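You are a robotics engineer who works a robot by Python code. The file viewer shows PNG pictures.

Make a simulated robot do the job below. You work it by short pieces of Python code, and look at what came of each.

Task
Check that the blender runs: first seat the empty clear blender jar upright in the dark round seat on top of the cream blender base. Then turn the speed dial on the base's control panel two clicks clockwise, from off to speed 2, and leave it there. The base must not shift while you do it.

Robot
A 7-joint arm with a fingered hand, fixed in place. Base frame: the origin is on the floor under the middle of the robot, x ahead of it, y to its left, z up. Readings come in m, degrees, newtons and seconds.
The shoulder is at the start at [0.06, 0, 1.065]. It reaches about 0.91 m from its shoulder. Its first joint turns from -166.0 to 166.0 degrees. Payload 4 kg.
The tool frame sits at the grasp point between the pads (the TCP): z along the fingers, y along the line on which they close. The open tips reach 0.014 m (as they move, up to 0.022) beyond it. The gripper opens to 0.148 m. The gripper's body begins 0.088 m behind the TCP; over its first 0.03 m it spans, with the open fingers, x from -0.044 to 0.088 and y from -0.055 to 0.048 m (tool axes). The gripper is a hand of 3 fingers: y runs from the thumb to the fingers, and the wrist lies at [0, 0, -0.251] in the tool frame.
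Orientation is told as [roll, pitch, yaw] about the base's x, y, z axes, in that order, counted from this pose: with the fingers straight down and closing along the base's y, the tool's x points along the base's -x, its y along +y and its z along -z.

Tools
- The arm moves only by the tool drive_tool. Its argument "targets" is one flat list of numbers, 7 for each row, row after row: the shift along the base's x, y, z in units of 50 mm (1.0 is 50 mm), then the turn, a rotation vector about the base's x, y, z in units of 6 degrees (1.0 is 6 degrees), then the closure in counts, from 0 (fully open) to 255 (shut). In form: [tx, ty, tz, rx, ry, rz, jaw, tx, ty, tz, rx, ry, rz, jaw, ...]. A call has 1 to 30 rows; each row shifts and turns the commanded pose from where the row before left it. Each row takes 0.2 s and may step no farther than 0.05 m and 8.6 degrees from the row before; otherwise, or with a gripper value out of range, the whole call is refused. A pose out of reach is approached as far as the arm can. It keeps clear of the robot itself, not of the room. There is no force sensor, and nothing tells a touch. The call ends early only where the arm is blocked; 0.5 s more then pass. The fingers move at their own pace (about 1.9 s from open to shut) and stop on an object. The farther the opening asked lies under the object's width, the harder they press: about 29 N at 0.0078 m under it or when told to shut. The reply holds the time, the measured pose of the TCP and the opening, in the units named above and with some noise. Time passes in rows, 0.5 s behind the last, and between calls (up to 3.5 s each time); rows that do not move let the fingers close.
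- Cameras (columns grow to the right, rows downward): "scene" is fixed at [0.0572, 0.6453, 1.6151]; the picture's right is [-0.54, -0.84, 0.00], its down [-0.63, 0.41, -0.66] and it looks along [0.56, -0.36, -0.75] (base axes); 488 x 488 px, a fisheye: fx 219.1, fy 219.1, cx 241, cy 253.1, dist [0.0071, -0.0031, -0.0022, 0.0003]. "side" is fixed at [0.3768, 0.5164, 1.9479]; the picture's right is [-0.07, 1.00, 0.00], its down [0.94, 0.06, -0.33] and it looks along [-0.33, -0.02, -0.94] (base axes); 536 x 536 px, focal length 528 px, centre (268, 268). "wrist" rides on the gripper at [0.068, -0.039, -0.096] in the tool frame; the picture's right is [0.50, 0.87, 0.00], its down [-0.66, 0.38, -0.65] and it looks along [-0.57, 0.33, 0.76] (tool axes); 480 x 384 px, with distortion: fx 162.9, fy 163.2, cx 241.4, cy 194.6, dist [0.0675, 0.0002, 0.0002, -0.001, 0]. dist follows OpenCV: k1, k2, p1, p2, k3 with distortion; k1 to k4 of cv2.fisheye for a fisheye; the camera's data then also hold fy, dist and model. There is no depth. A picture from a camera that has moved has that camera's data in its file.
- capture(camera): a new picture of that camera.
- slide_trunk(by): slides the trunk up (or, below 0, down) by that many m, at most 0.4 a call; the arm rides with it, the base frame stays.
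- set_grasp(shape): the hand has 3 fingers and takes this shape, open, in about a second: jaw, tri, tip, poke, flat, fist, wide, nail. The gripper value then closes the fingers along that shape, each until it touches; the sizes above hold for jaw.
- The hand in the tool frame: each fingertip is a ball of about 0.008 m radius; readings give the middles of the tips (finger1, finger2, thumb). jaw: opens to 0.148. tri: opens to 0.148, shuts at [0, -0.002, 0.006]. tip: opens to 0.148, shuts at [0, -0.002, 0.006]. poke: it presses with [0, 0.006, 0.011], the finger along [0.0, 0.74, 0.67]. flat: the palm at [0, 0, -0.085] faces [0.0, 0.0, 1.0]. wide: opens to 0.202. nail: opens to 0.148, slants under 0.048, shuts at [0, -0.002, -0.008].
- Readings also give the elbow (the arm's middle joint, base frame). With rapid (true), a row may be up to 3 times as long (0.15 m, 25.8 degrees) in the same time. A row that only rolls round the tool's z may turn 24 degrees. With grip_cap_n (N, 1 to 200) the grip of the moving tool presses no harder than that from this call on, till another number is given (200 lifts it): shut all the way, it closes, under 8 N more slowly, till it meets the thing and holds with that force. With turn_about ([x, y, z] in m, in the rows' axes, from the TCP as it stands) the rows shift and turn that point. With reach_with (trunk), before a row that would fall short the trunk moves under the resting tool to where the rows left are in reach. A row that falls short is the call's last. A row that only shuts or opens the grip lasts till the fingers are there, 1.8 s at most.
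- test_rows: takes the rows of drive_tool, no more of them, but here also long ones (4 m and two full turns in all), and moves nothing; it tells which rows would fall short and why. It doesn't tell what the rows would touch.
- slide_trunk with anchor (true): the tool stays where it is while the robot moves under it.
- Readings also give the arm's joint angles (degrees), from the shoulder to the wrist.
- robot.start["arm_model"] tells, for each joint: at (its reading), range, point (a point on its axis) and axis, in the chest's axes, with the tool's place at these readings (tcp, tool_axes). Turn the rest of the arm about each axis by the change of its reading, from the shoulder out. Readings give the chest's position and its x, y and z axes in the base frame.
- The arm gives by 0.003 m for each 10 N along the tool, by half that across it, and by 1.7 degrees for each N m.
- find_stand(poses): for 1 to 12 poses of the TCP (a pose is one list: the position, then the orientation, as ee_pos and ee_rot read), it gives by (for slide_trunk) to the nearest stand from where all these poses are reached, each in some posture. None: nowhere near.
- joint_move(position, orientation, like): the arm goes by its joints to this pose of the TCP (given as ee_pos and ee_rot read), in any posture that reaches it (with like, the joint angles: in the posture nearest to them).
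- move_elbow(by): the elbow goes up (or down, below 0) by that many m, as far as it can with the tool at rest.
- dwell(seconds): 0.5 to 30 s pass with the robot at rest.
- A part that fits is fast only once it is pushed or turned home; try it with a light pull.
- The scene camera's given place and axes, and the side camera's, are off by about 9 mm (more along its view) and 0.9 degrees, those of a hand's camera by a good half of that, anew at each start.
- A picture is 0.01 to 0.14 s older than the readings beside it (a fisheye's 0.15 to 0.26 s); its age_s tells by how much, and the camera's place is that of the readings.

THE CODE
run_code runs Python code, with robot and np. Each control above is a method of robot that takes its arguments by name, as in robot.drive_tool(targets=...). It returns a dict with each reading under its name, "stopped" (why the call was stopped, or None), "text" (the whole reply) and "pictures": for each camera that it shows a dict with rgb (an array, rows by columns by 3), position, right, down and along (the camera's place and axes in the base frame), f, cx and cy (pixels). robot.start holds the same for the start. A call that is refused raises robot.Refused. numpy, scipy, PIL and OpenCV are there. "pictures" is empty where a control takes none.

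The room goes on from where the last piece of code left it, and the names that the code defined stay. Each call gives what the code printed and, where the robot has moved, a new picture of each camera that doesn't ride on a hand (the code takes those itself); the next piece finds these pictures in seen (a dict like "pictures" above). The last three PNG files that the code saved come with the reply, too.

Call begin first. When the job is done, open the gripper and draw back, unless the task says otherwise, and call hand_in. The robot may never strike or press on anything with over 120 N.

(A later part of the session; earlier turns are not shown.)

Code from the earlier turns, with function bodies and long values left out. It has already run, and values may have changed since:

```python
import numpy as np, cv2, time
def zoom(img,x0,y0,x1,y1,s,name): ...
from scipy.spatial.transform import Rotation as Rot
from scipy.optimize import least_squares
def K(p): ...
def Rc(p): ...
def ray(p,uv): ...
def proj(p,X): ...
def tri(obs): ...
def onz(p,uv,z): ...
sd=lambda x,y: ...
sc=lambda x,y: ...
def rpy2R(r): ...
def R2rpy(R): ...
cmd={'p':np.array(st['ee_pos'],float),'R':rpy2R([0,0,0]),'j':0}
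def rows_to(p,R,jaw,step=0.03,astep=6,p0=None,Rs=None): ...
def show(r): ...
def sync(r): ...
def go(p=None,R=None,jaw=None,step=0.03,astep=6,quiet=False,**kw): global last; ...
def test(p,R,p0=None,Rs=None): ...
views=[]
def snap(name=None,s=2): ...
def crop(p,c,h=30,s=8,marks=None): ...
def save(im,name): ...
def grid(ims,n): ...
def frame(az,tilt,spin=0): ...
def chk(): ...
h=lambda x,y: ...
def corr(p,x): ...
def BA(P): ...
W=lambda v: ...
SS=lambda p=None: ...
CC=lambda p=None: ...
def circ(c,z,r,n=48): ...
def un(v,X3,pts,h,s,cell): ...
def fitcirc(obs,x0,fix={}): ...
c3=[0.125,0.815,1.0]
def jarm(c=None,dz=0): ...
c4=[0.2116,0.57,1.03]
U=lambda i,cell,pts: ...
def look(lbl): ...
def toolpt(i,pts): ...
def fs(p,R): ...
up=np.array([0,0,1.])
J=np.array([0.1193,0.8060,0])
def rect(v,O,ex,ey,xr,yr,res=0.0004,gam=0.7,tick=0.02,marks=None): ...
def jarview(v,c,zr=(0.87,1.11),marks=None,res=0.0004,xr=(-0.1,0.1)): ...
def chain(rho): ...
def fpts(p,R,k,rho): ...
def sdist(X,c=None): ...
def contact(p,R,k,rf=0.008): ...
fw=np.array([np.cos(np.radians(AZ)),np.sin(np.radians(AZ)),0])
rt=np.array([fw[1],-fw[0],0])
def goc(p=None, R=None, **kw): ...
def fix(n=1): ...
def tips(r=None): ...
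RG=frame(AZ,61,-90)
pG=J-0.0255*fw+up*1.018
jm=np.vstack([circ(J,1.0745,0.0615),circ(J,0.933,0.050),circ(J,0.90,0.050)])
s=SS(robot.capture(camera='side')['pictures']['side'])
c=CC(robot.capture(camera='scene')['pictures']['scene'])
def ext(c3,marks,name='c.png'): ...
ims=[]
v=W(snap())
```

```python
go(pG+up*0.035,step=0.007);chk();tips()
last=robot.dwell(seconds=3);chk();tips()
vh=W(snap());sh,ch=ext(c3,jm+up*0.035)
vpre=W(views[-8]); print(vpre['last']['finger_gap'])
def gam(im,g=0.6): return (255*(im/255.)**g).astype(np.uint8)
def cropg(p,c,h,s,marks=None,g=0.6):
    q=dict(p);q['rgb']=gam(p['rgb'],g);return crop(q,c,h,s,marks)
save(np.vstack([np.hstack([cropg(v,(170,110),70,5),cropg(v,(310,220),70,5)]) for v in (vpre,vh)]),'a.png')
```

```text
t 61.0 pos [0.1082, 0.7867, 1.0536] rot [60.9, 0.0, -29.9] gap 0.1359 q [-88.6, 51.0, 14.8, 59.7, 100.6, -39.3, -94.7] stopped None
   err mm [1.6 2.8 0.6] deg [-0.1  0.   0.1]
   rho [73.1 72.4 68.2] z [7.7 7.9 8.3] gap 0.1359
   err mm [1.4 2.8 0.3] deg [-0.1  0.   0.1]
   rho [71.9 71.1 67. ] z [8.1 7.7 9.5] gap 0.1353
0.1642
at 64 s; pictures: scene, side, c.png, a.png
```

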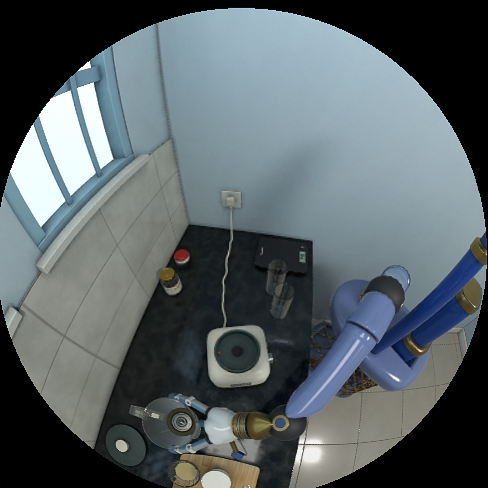

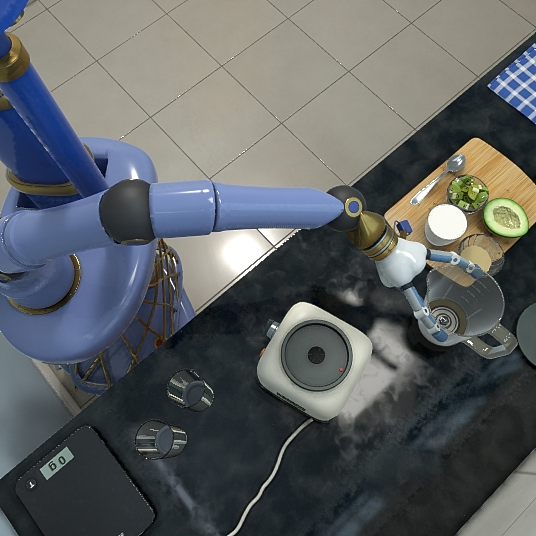

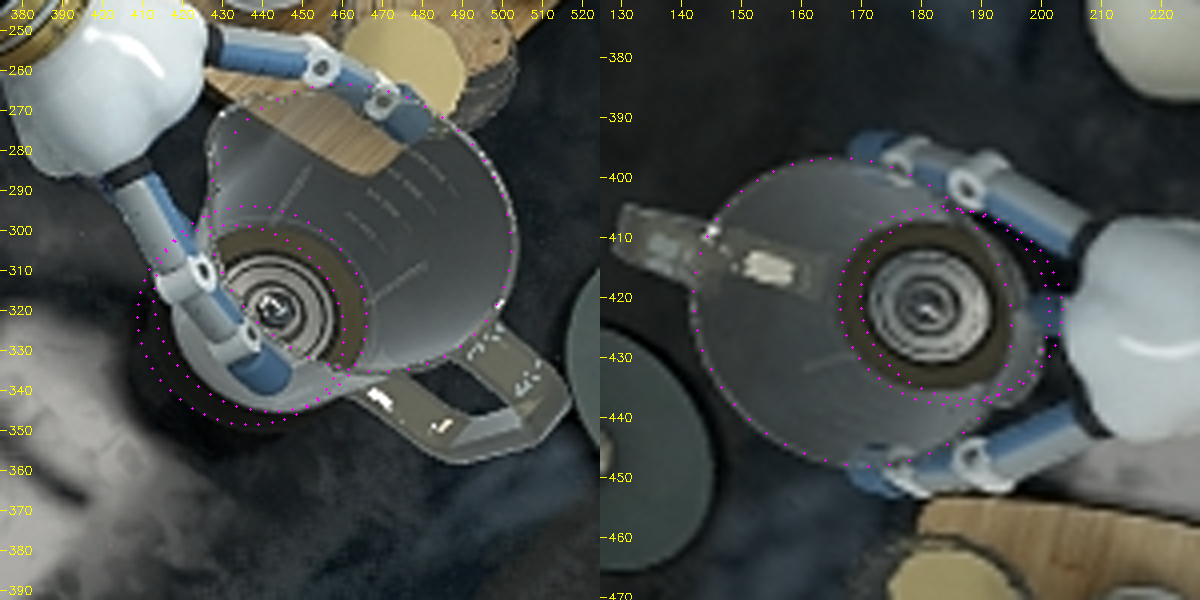

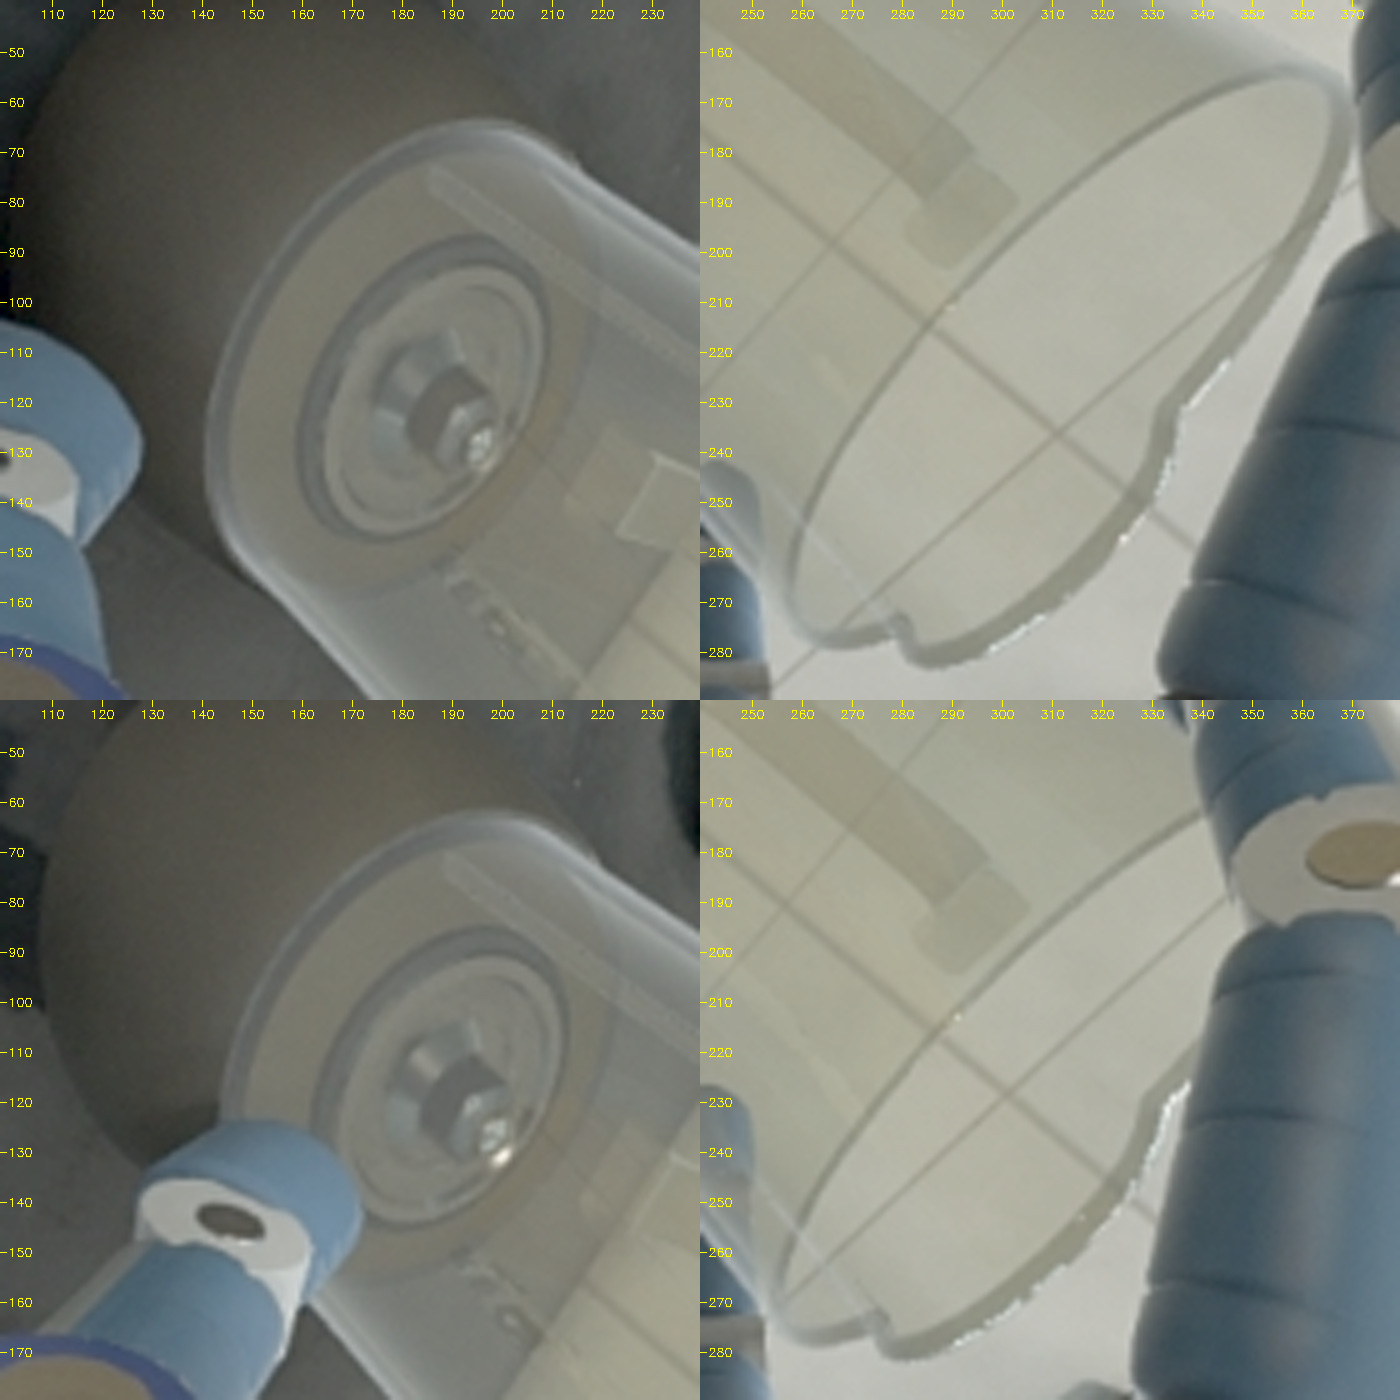

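```python
def cp(c,h,s,pts,cell): return (np.array(pts,float)-np.array(cell)*2*h*s+.5)/s-.5+[int(round(c[0]))-h,int(round(c[1]))-h]
A=lambda pts,row:cp((170,110),70,5,pts,(0,row)); B=lambda pts,row:cp((310,220),70,5,pts,(1,row))
pre={'rim':B([(795,580),(815,495),(860,410),(935,320),(1030,225),(1130,142),(1220,87),(1290,70),(1338,115),(1325,190),(1270,285),(1200,372),(830,642),(875,637)],0),
'ring':A([(305,455),(320,380),(365,305),(420,258),(475,240),(525,262),(547,320),(330,518),(385,538),(450,505)],0),
'body':A([(205,450),(222,345),(265,262),(330,185),(400,137),(475,118),(540,135),(228,540)],0),
'bot':A([(18,180),(40,120),(100,40),(20,300),(85,465),(150,522)],0)}
hold={'rim':B([(780,1290),(803,1210),(850,1125),(945,1018),(1040,930),(1130,858),(1190,822),(815,1335),(860,1328)],1),
'ring':A([(318,1130),(338,1058),(380,995),(430,950),(490,932),(543,958),(565,1015),(395,1228),(465,1195)],1),
'body':A([(220,1110),(238,1025),(282,945),(345,875),(420,827),(490,810),(555,830)],1),
'bot':A([(42,920),(52,850),(90,770),(140,715),(50,1010),(90,1100),(145,1160)],1)}
def cres(v,uv,C,ax,r):
    # pixel distance of uv from the circle with centre C, axis ax, radius r
    e1=np.cross(ax,[1,0,0]);e1/=np.linalg.norm(e1);e2=np.cross(ax,e1);t=np.linspace(0,2*np.pi,721)
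    Q=proj(v,C+r*(np.cos(t)[:,None]*e1+np.sin(t)[:,None]*e2))
    out=[]
    for u in np.atleast_2d(uv):
        i=np.linalg.norm(Q[:-1]-u,axis=1).argmin(); d=Q[i+1]-Q[i-1 if i else -2]; d/=np.linalg.norm(d); e=u-Q[i]; out.append(e[0]*d[1]-e[1]*d[0])
    return np.array(out)
F0={'rim':(0.1745,0.0605),'ring':(0.032,0.028),'body':(0.033,0.0465),'bot':(0.0,0.050)}
def f(x):
    r=[]
    for i,k in enumerate(F0):
        r+=list(cres(vpre,pre[k],np.array([x[0],x[1],0.9+x[2+2*i]]),up,x[3+2*i]))
        r+=[(x[2+2*i]-F0[k][0])/0.003,(x[3+2*i]-F0[k][1])/0.002]
    return np.array(r+[(x[0]-J[0])/0.001,(x[1]-J[1])/0.001])
s=least_squares(f,np.r_[J[:2],np.ravel(list(F0.values()))],x_scale=0.01,diff_step=1e-4); print(s.x,np.sqrt(np.mean(s.fun**2)))
FJ={k:tuple(s.x[2+2*i:4+2*i]) for i,k in enumerate(F0)}; Jp=s.x[:2]
def fitjar(v,o,x0,extra=[]):
    def f(x):
        ax=np.array([x[3],x[4],1]);ax/=np.linalg.norm(ax);r=[]
        for k in o: r+=list(cres(v,o[k],x[:3]+ax*FJ[k][0],ax,FJ[k][1]))
        return np.array(r)
    s=least_squares(f,x0,x_scale=[.01,.01,.01,.1,.1],diff_step=None); x=s.x
    ax=np.array([x[3],x[4],1]);ax/=np.linalg.norm(ax)
    print('bottom',x[:3],'tilt fw,rt deg',np.degrees(ax@fw).round(2),np.degrees(ax@rt).round(2),'rms',np.sqrt(np.mean(s.fun**2)).round(2)); return x[:3],ax
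b0,a0=fitjar(vpre,pre,np.r_[J[:2],0.9,0.001,0.001])
bh,ah=fitjar(vh,hold,np.r_[J[:2],0.935,0.001,0.001])
def jarpts(b,ax,n=48):
    e1=np.cross(ax,[1,0,0]);e1/=np.linalg.norm(e1);e2=np.cross(ax,e1);t=np.linspace(0,2*np.pi,n,endpoint=False)
    return np.vstack([b+ax*z+r*(np.cos(t)[:,None]*e1+np.sin(t)[:,None]*e2) for z,r in FJ.values()])
M=jarpts(bh,ah)
save(np.hstack([crop(sh,proj(sh,c3),75,4,proj(sh,M)),crop(ch,proj(ch,c3),50,6,proj(ch,M))]),'c.png')
```

```text
[0.1199 0.8054 0.1737 0.0606 0.0331 0.0298 0.0325 0.0467 0.0041 0.0519] 0.6108416081354809
bottom [0.1198 0.8054 0.9   ] tilt fw,rt deg 0.05 0.1 rms 0.59
bottom [0.1219 0.8165 0.9341] tilt fw,rt deg -2.28 1.16 rms 0.78
at 64 s; pictures: c.png
```

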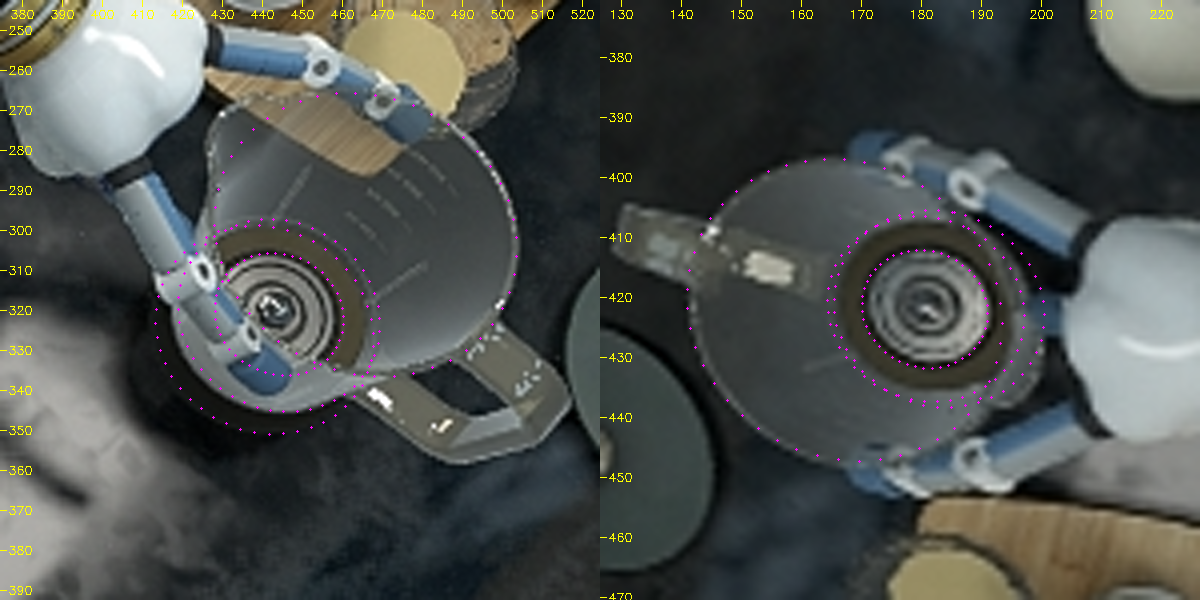

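```python
# nominal camera mount from the readings
Ms=[(rpy2R(v['last']['ee_rot']).T@(v['position']-v['last']['ee_pos']),rpy2R(v['last']['ee_rot']).T@Rc(v)) for v in views[1:]]
mp=np.mean([m[0] for m in Ms],0); mR=Rot.from_matrix([m[1] for m in Ms]).mean().as_matrix(); print(mp,np.std([m[0] for m in Ms],0))
def toolpose(raw):
    R=Rc(raw)@mR.T; R=Rot.from_matrix(R).as_matrix(); return raw['position']-R@mp,R
pt,Rt=toolpose(views[-1]); bT=Rt.T@(bh-pt); aT=Rt.T@ah; print(bT,aT)
def level(R,aT):
    a=R@aT; w=np.cross(a,up); return Rot.from_rotvec(w/np.linalg.norm(w)*np.arcsin(np.linalg.norm(w))).as_matrix()@R
RP=level(RG,aT); print(R2rpy(RP))
SEAT=np.array([0.212,0.571,1.027])
def tcp_for(b,R=None): R=RP if R is None else R; return np.array(b)-R@bT
sync(last)
w1=tcp_for(J-0.10*fw+up*1.075); w2=tcp_for(SEAT+up*0.048)
test(w1,RP); test(w2,RP)
go(w1,RP,step=0.012);chk();tips()
v=snap()
go(w2,RP,step=0.012);chk();tips()
v=W(snap('a.png'))
p_,R_=toolpose(views[-1]); M=jarpts(p_+R_@bT,R_@aT)
ext(SEAT+up*0.1,M);
```

```text
[ 0.0684 -0.0394 -0.097 ] [0.001  0.001  0.0006]
[ 0.0012 -0.0884  0.0862] [-0.019   0.8529 -0.5217]
[ 58.5468  -1.0914 -29.9766]
every row is in reach
fingertips at the last pose, as now bent (base frame): [[0.012, 0.748, 1.219], [0.121, 0.685, 1.222], [0.042, 0.67, 1.133]]
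every row is in reach
fingertips at the last pose, as now bent (base frame): [[0.154, 0.6, 1.22], [0.263, 0.537, 1.222], [0.184, 0.522, 1.133]]
t 68.0 pos [0.0532, 0.6943, 1.1951] rot [58.5, -1.0, -29.9] gap 0.1353 q [-89.5, 30.9, 21.8, 69.3, 112.4, -52.4, -106.1] stopped None
   err mm [-1.5 -1.9 -0.3] deg [0.  0.1 0.1]
   rho [73.1 72.6 67.6] z [7.9 7.6 8.3] gap 0.1353
t 72.0 pos [0.1948, 0.5482, 1.1961] rot [58.8, -1.0, -30.1] gap 0.1353 q [-68.4, 1.6, 17.9, 107.9, 120.8, -27.0, -110.6] stopped None
   err mm [-2.6  0.4  0.7] deg [ 0.3 -0.  -0.1]
   rho [73.1 72.6 67.6] z [7.9 7.6 8.3] gap 0.1353
at 72 s; pictures: scene, side, a.png, c.png
```

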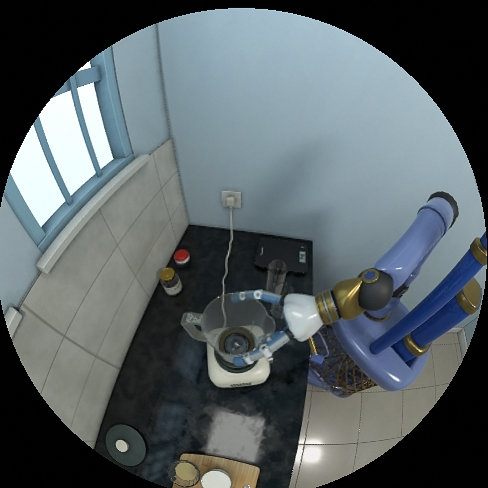

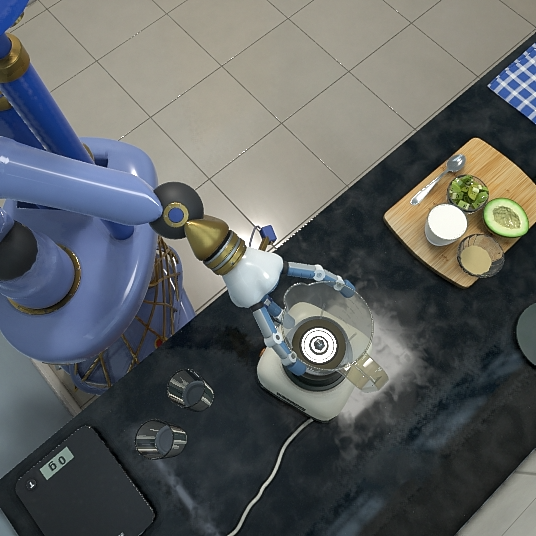

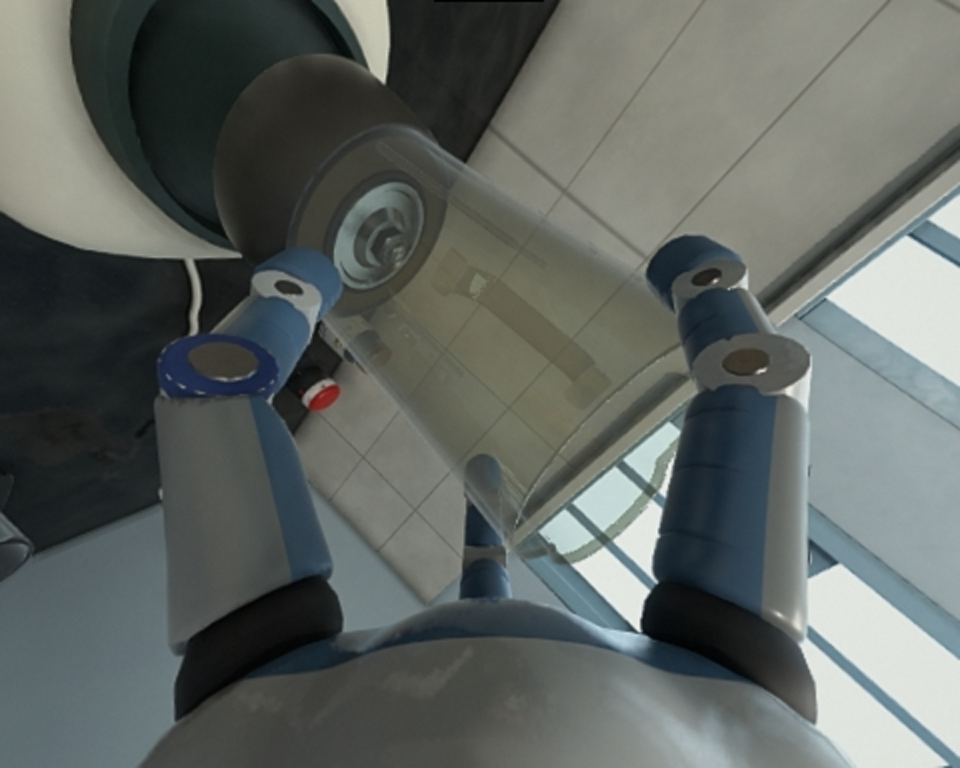

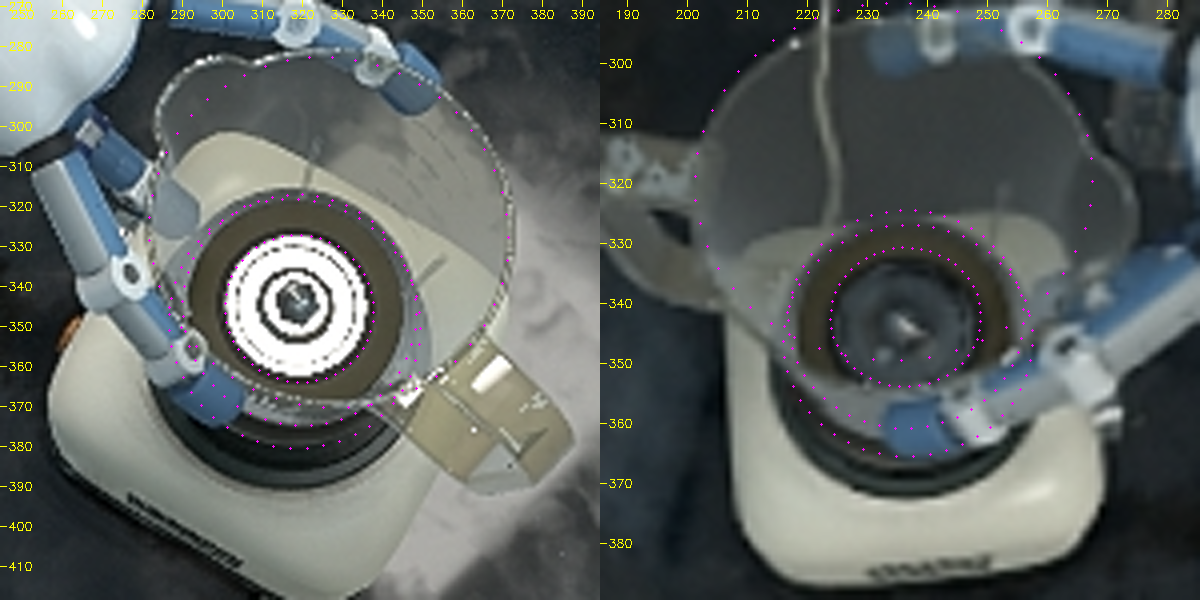

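```python
def seatpts(c=None):
    c=SEAT if c is None else c
    return np.vstack([circ(c,1.037,0.055,72),circ(c,1.037,0.0622,72)])
def al(raw):
    v=W(raw);p_,R_=toolpose(raw);b=p_+R_@bT;print('jar bottom',b,'off seat mm',(b-SEAT)*1000,'axis',R_@aT)
    return cropg(v,(130,80),90,4,proj(v,np.vstack([jarpts(b,R_@aT),seatpts()])),0.55)
vA=views[-1]; i1=al(vA)
sync(last); go(tcp_for(SEAT+up*0.025),RP,step=0.006);chk();tips()
vB=snap(); i2=al(vB)
save(np.hstack([i1,i2]),'a.png')
save(np.hstack([cropg(W(x),(130,80),90,4,None,0.5) for x in (vA,vB)]),'b.png')
```

```text
jar bottom [0.2106 0.5706 1.0765] off seat mm [-1.3736 -0.3753 49.4664] axis [ 0.0001 -0.0034  1.    ]
t 73.2 pos [0.1982, 0.5462, 1.1726] rot [58.3, -1.4, -30.0] gap 0.1353 q [-68.4, 2.9, 17.7, 110.7, 113.8, -25.6, -103.6] stopped None
   err mm [ 0.8 -1.6  0.2] deg [-0.4 -0.1 -0. ]
   rho [73.1 72.6 67.6] z [7.9 7.6 8.3] gap 0.1353
jar bottom [0.2146 0.5688 1.0522] off seat mm [ 2.6262 -2.1722 25.2407] axis [-0.0052  0.0055  1.    ]
at 73 s; pictures: scene, side, a.png, b.png
```

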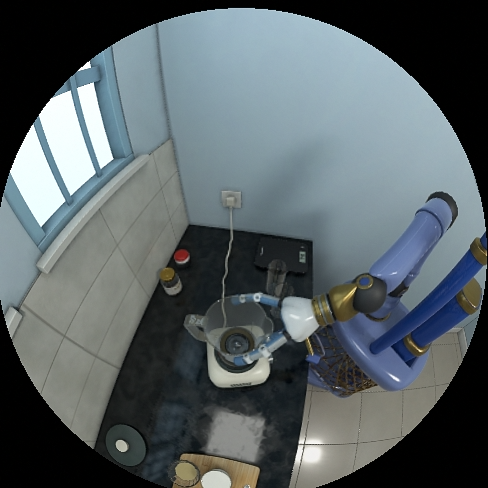

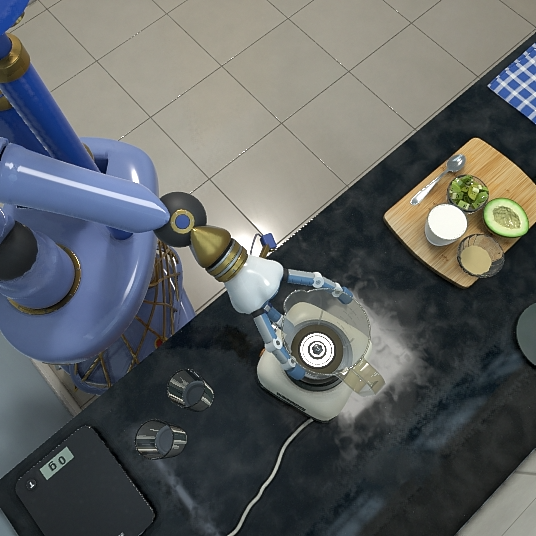

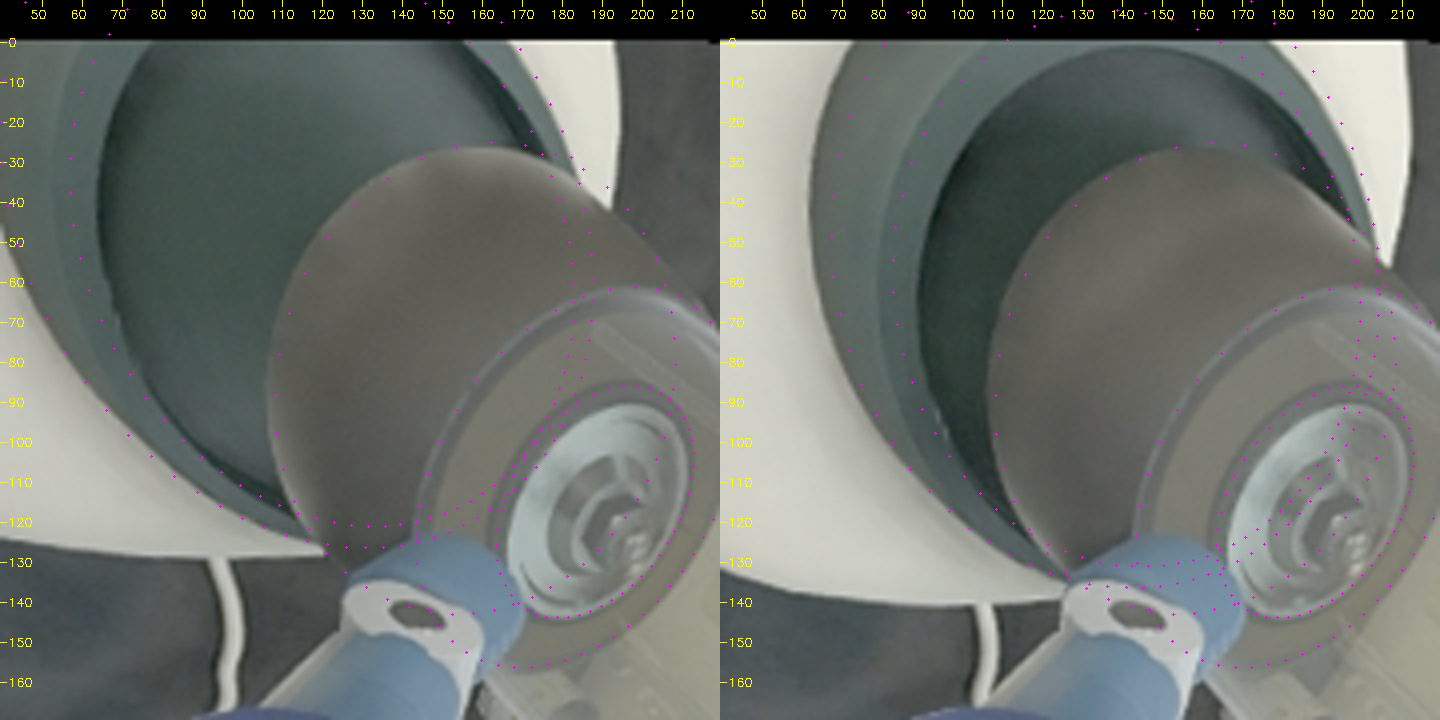

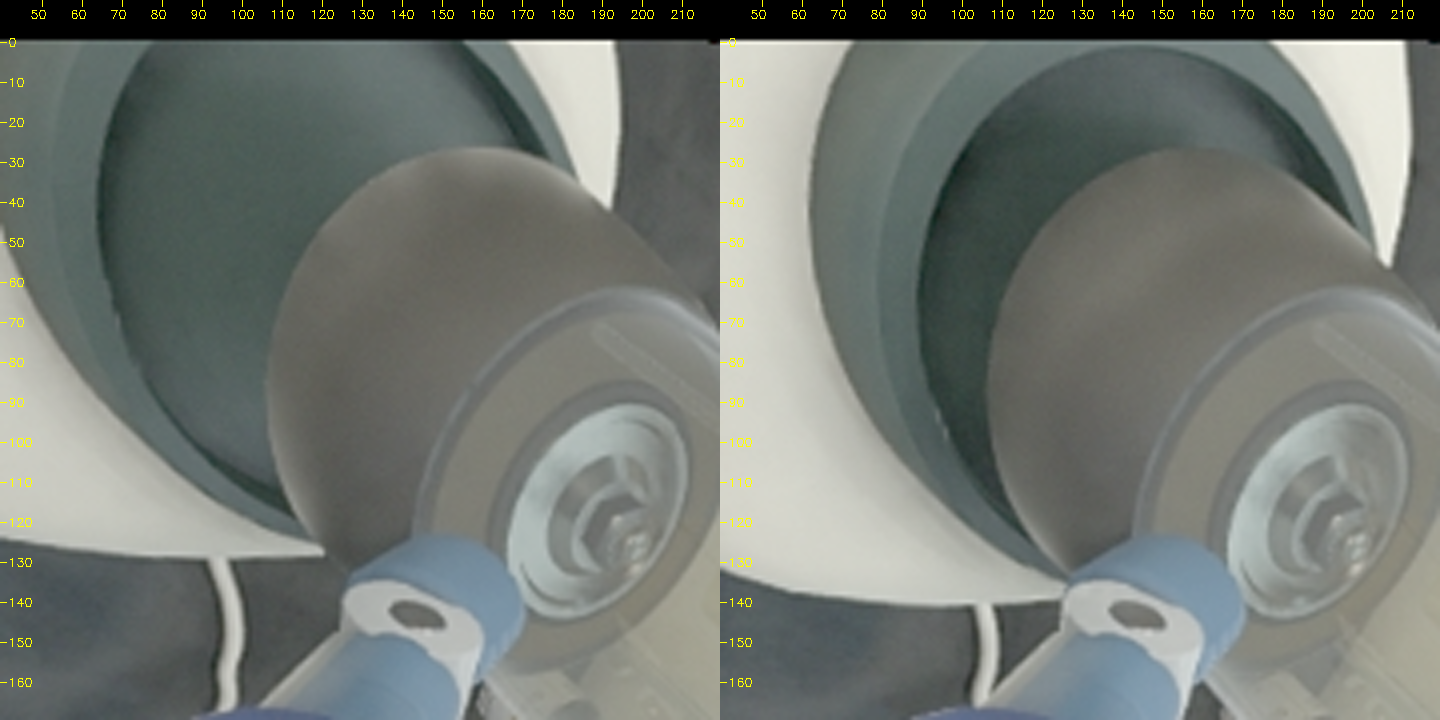

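```python
Q=lambda pts,col:cp((130,80),90,4,pts,(col,0))
inA=Q([(97,210),(102,140),(118,80),(140,45),(105,280),(135,360),(180,435),(230,485),(285,515),(465,42),(505,85),(540,140)],0)
inB=Q([(918,290),(928,220),(962,148),(1020,87),(1090,52),(1140,45),(1210,60),(1280,105),(1335,170),(925,380),(960,460),(1010,528),(1365,225)],1)
outB=Q([(878,290),(888,200),(925,115),(980,55),(885,380),(925,470),(985,535),(1030,568),(1320,85),(1355,150),(1375,220)],1)
outA=Q([(50,200),(58,120),(78,55),(62,290),(100,380),(160,455),(230,510),(515,50),(555,115),(575,170)],0)
baseB=Q([(808,210),(817,120),(845,50),(822,310),(865,410),(925,485)],1)
U=lambda i,cell,pts:(W(i),un(W(i),c4,pts,50,6,cell))
oin=[U(4,(0,0),[(118,265),(150,190),(210,150),(280,141),(360,158),(430,203),(475,275),(485,330),(455,400),(390,445),(300,457),(200,425),(140,355)]),U(6,(0,1),[(130,910),(160,815),(230,745),(310,725),(410,755),(465,830),(474,900),(450,985),(170,1020),(250,1077)]),U(5,(1,0),[(722,320),(750,235),(850,150),(950,128),(1050,155),(1105,240),(1080,335),(990,420),(880,453),(780,435)])]
r1=fitcirc(oin+[(W(vA),inA),(W(vB),inB)],[0.212,0.571,1.04,0.055])
r2=fitcirc([(W(vA),inA),(W(vB),inB)],[0.212,0.571,1.04,0.055])
for vv,ii,oo in ((vA,inA,outA),(vB,inB,outB)):
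    fitcirc([(W(vv),ii)],[0.212,0.571,1.04,0.054],{3:r1[3]})
    fitcirc([(W(vv),oo)],[0.212,0.571,1.04,0.061],{2:r1[2]})
fitcirc([(W(vB),baseB)],[0.212,0.571,1.03,0.061],{0:r1[0],1:r1[1],3:0.0615})
# collar: refit of the bottom edge with the sharp outline
botB=Q([(988,380),(998,310),(1030,240),(1080,185),(1140,152),(1190,146),(1240,157),(995,460),(1020,525)],1)
p_,R_=toolpose(vB);print(p_+R_@bT)
for r in (0.049,0.05,0.051,0.052): fitcirc([(W(vB),botB)],[0.212,0.571,1.05,0.05],{3:r})
```

```text
circle [0.2103 0.5692 1.0445 0.0537] rms 1.08
circle [0.2068 0.5668 1.0492 0.0523] rms 0.81
circle [0.2098 0.5694 1.0447 0.0537] rms 0.59
circle [0.2117 0.5699 1.0445 0.0599] rms 0.59
circle [0.21   0.5683 1.046  0.0537] rms 0.64
circle [0.2121 0.57   1.0445 0.0602] rms 0.84
circle [0.2103 0.5692 1.0356 0.0615] rms 0.81
[0.2146 0.5688 1.0522]
circle [0.2125 0.5662 1.0546 0.049 ] rms 0.68
circle [0.2151 0.5678 1.0519 0.05  ] rms 0.68
circle [0.2177 0.5694 1.0492 0.051 ] rms 0.68
circle [0.2203 0.5711 1.0465 0.052 ] rms 0.68
at 73 s; pictures: none, as the robot has not moved
```

```python
from scipy.ndimage import map_coordinates, gaussian_filter
def edgecirc(v,c,z,r,dr=0.003,sign=0,angs=None,it=3):
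    g=gaussian_filter(v['rgb'].astype(float).mean(2),0.5); c=np.array(c[:2],float)
    t=np.radians(np.arange(0,360,5.) if angs is None else angs)
    for _ in range(it):
        rs=np.linspace(r-dr,r+dr,41); E=[]
        for a in t:
            X=np.c_[c[0]+rs*np.cos(a),c[1]+rs*np.sin(a),np.full(41,z)];uv=proj(v,X)
            d=np.gradient(map_coordinates(g,[uv[:,1],uv[:,0]],order=3)); d=np.abs(d) if sign==0 else d*sign
            E.append(X[d.argmax(),:2])
        E=np.array(E); s=least_squares(lambda x:(np.linalg.norm(E-x[:2],axis=1)-x[2])*1000,np.r_[c,r],loss='cauchy',f_scale=0.4,x_scale=0.001); c=s.x[:2];r=s.x[2]
    return np.r_[c,z,r,np.median(np.abs(s.fun))]
print('ring outer',edgecirc(SS(),SEAT,1.044,0.0615,sign=1,angs=np.arange(100,260,4.)))
print('ring outer all',edgecirc(SS(),SEAT,1.040,0.0615,sign=1))
print('ring inner',edgecirc(SS(),SEAT,1.044,0.054,0.002,sign=1))
print('coupler',edgecirc(SS(),SEAT,1.033,0.0145,sign=1))
s=SS(robot.capture(camera='side')['pictures']['side'])
print('disc',edgecirc(s,[0.2146,0.5688],1.052+0.035,0.028,sign=-1))
save(np.hstack([rect(x,[SEAT[0],SEAT[1],z],[1,0,0],[0,1,0],(-0.08,0.08),(-0.08,0.08),0.00025,tick=0.01) for x,z in ((SS(),1.044),(s,1.05))]),'a.png')
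```

```text
ring outer [0.2129 0.5698 1.044  0.0619 0.1364]
ring outer all [0.2124 0.57   1.04   0.0624 0.1533]
ring inner [0.2127 0.57   1.044  0.0554 0.1055]
coupler [0.2119 0.5702 1.033  0.0152 0.1649]
disc [0.2129 0.5679 1.087  0.0281 0.1615]
at 73 s; pictures: a.png
```

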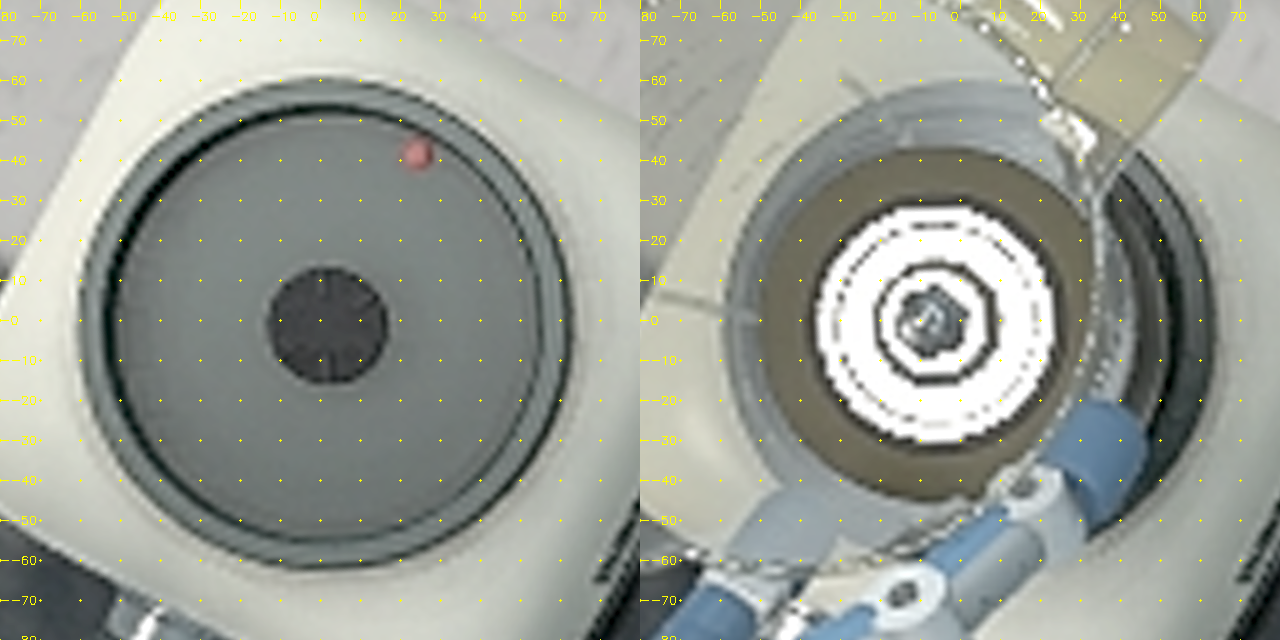

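```python
ref=views[-1]
def shift(a,b,box):
    x0,y0,x1,y1=box
    A_=cv2.cvtColor(a['rgb'],cv2.COLOR_RGB2GRAY).astype(np.float32);B_=cv2.cvtColor(b['rgb'],cv2.COLOR_RGB2GRAY).astype(np.float32)
    w=np.eye(2,3,dtype=np.float32);w[:,2]=(x0,y0)
    try: cc,w=cv2.findTransformECC(A_[y0:y1,x0:x1],B_,w,cv2.MOTION_TRANSLATION,(3,100,1e-5),None,3)
    except Exception as e: return None
    return np.round(w[:,2]-(x0,y0),2)
base=cmd['p']+np.array([-0.001,0.002,0]); z0=1.052
go(base,quiet=True)
for zb in (1.046,1.040,1.036,1.033):
    go(base+up*(zb-z0),step=0.002,quiet=True);v=snap();p_,R_=toolpose(v)
    print(zb,'bottom',p_+R_@bT,'rot',last['ee_rot'],'jar px',shift(ref,v,(165,85,215,140)),'base px',shift(views[-2],v,(60,60,125,150)));tips()
save(np.hstack([cropg(W(x),(150,90),90,4,None,0.5) for x in views[-2:]]),'b.png')
```

```text
1.046 bottom [0.2134 0.5718 1.0466] rot [58.3, -1.4, -30.0] jar px [-0.09 -0.05] base px [1.35 5.26]
   rho [73.1 72.6 67.6] z [7.9 7.6 8.3] gap 0.1353
1.04 bottom [0.2129 0.5726 1.0401] rot [58.3, -1.4, -30.0] jar px [-0.07 -0.08] base px [3.66 4.89]
   rho [73.1 72.6 67.6] z [7.9 7.6 8.3] gap 0.1353
1.036 bottom [0.2132 0.5696 1.035 ] rot [58.3, -1.4, -30.0] jar px [-0.18 -0.14] base px [4.84 1.88]
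   rho [73.1 72.6 67.6] z [7.9 7.6 8.3] gap 0.1353
1.033 bottom [0.2123 0.5721 1.0321] rot [58.3, -1.4, -30.0] jar px [-0.16 -0.17] base px [1.38 1.95]
   rho [73.1 72.6 67.6] z [7.9 7.6 8.3] gap 0.1353
at 78 s; pictures: scene, side, b.png
```

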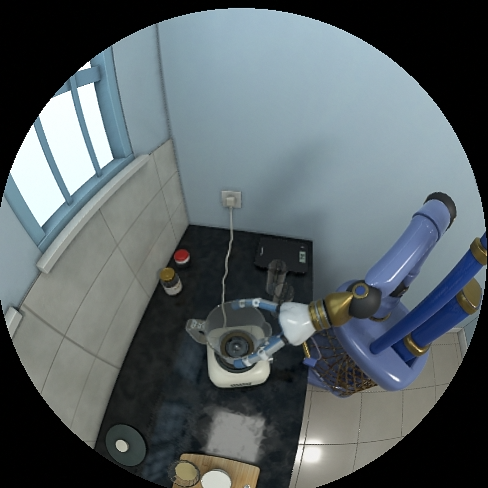

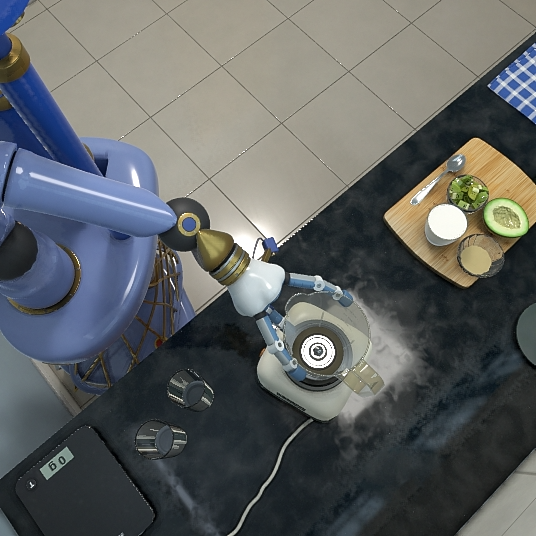

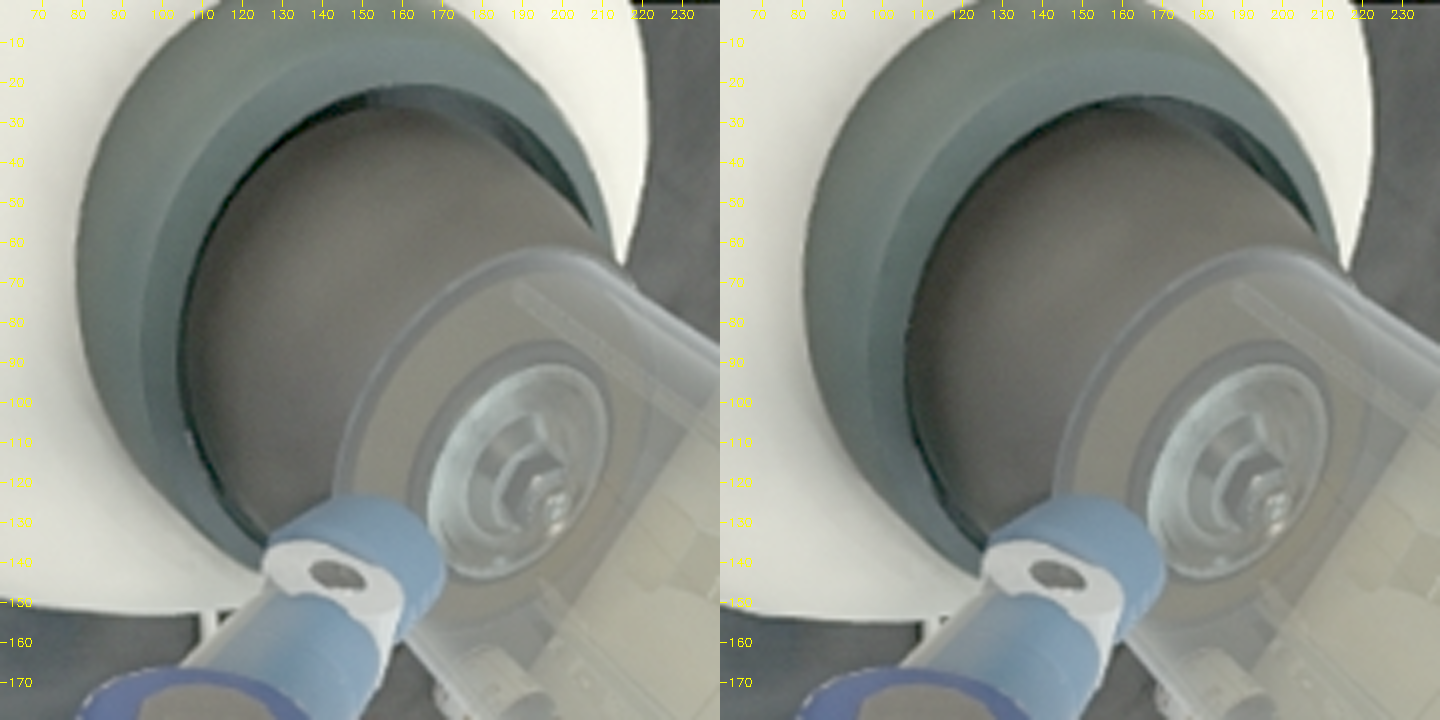

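```python
ref2=views[-1];rot0=np.array(last['ee_rot'])
for zb in (1.031,1.029,1.027,1.025,1.023):
    go(base+up*(zb-z0),step=0.002,quiet=True);v=snap();p_,R_=toolpose(v)
    sj=shift(ref2,v,(165,85,215,140))
    print(zb,'bottom',p_+R_@bT,'rot',last['ee_rot'],'jar px',sj,'base px',shift(views[-2],v,(70,20,105,150)));tips()
    if np.linalg.norm(sj)>0.5 or np.abs(np.array(last['ee_rot'])-rot0).max()>0.35: print('touch');break
save(np.hstack([cropg(W(x),(150,90),90,4,None,0.5) for x in views[-2:]]),'b.png')
```

```text
1.031 bottom [0.2135 0.5724 1.0335] rot [58.3, -1.4, -30.0] jar px [0.12 0.05] base px [1.32 1.01]
   rho [73.1 72.6 67.6] z [7.9 7.6 8.3] gap 0.1353
1.029 bottom [0.2126 0.572  1.0301] rot [58.4, -1.4, -30.0] jar px [0.35 0.17] base px [4.14 4.29]
   rho [73.1 72.6 67.6] z [7.9 7.6 8.3] gap 0.1353
1.027 bottom [0.2124 0.5717 1.0281] rot [58.4, -1.4, -30.0] jar px [0.25 0.29] base px [0.03 1.01]
   rho [72.4 72.6 67.6] z [7.2 7.6 8.3] gap 0.1353
1.025 bottom [0.2118 0.5709 1.0255] rot [58.5, -1.2, -30.0] jar px [1.49 1.17] base px [2.73 2.44]
   rho [73.4 72.6 68. ] z [8.2 7.6 8.3] gap 0.1354
touch
at 80 s; pictures: scene, side, b.png
```

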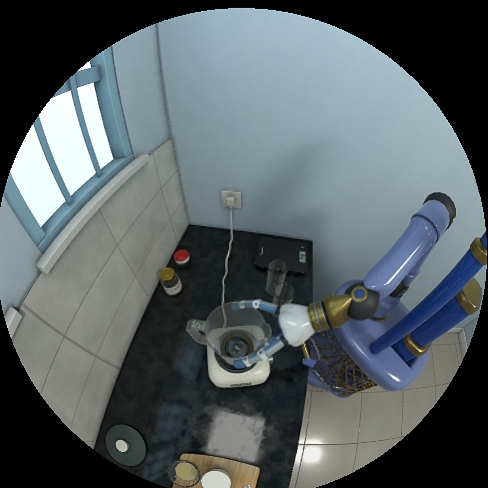

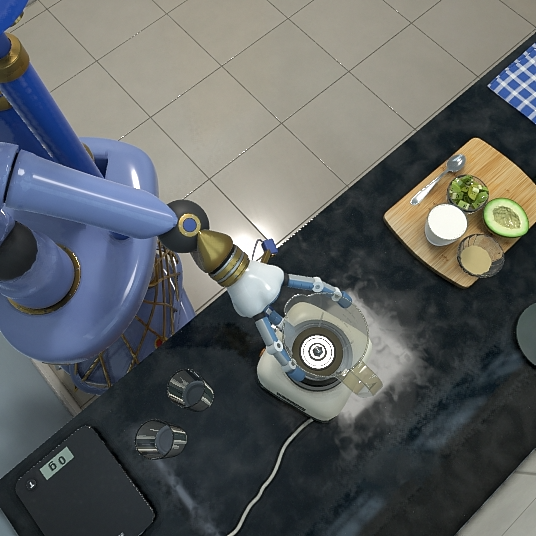

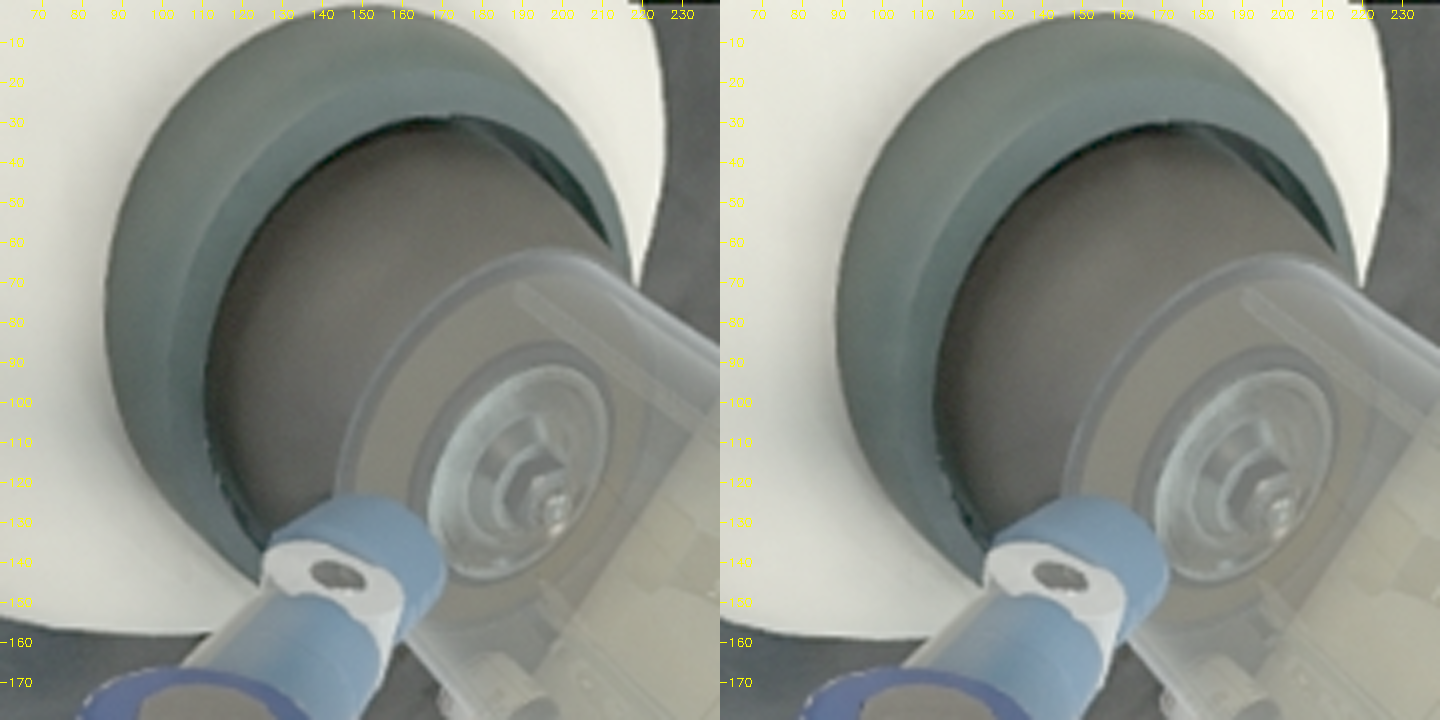

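```python
go(jaw=82,quiet=True);tips();go(jaw=74,quiet=True);tips();go(jaw=52,quiet=True);last=robot.dwell(seconds=1);tips();chk()
v=W(snap('a.png'))
M=jarpts(np.array([0.2125,0.5705,1.027]),up)
save(jarview(v,[0.2125,0.5705],(0.96,1.25),marks=M,res=0.0003),'b.png')
ext(SEAT+up*0.1,M);
```

```text
rho [74.1 76.  68. ] z [7.6 7.3 8.3] gap 0.1367
   rho [74.4 77.9 71.5] z [7.8 7.5 8.5] gap 0.1423
   rho [88.5 88.9 88. ] z [2.5 2.5 2.5] gap 0.1599
   err mm [-0.3 -1.4 -0.3] deg [-0.1 -0.3 -0. ]
at 84 s; pictures: scene, side, a.png, b.png, c.png
```

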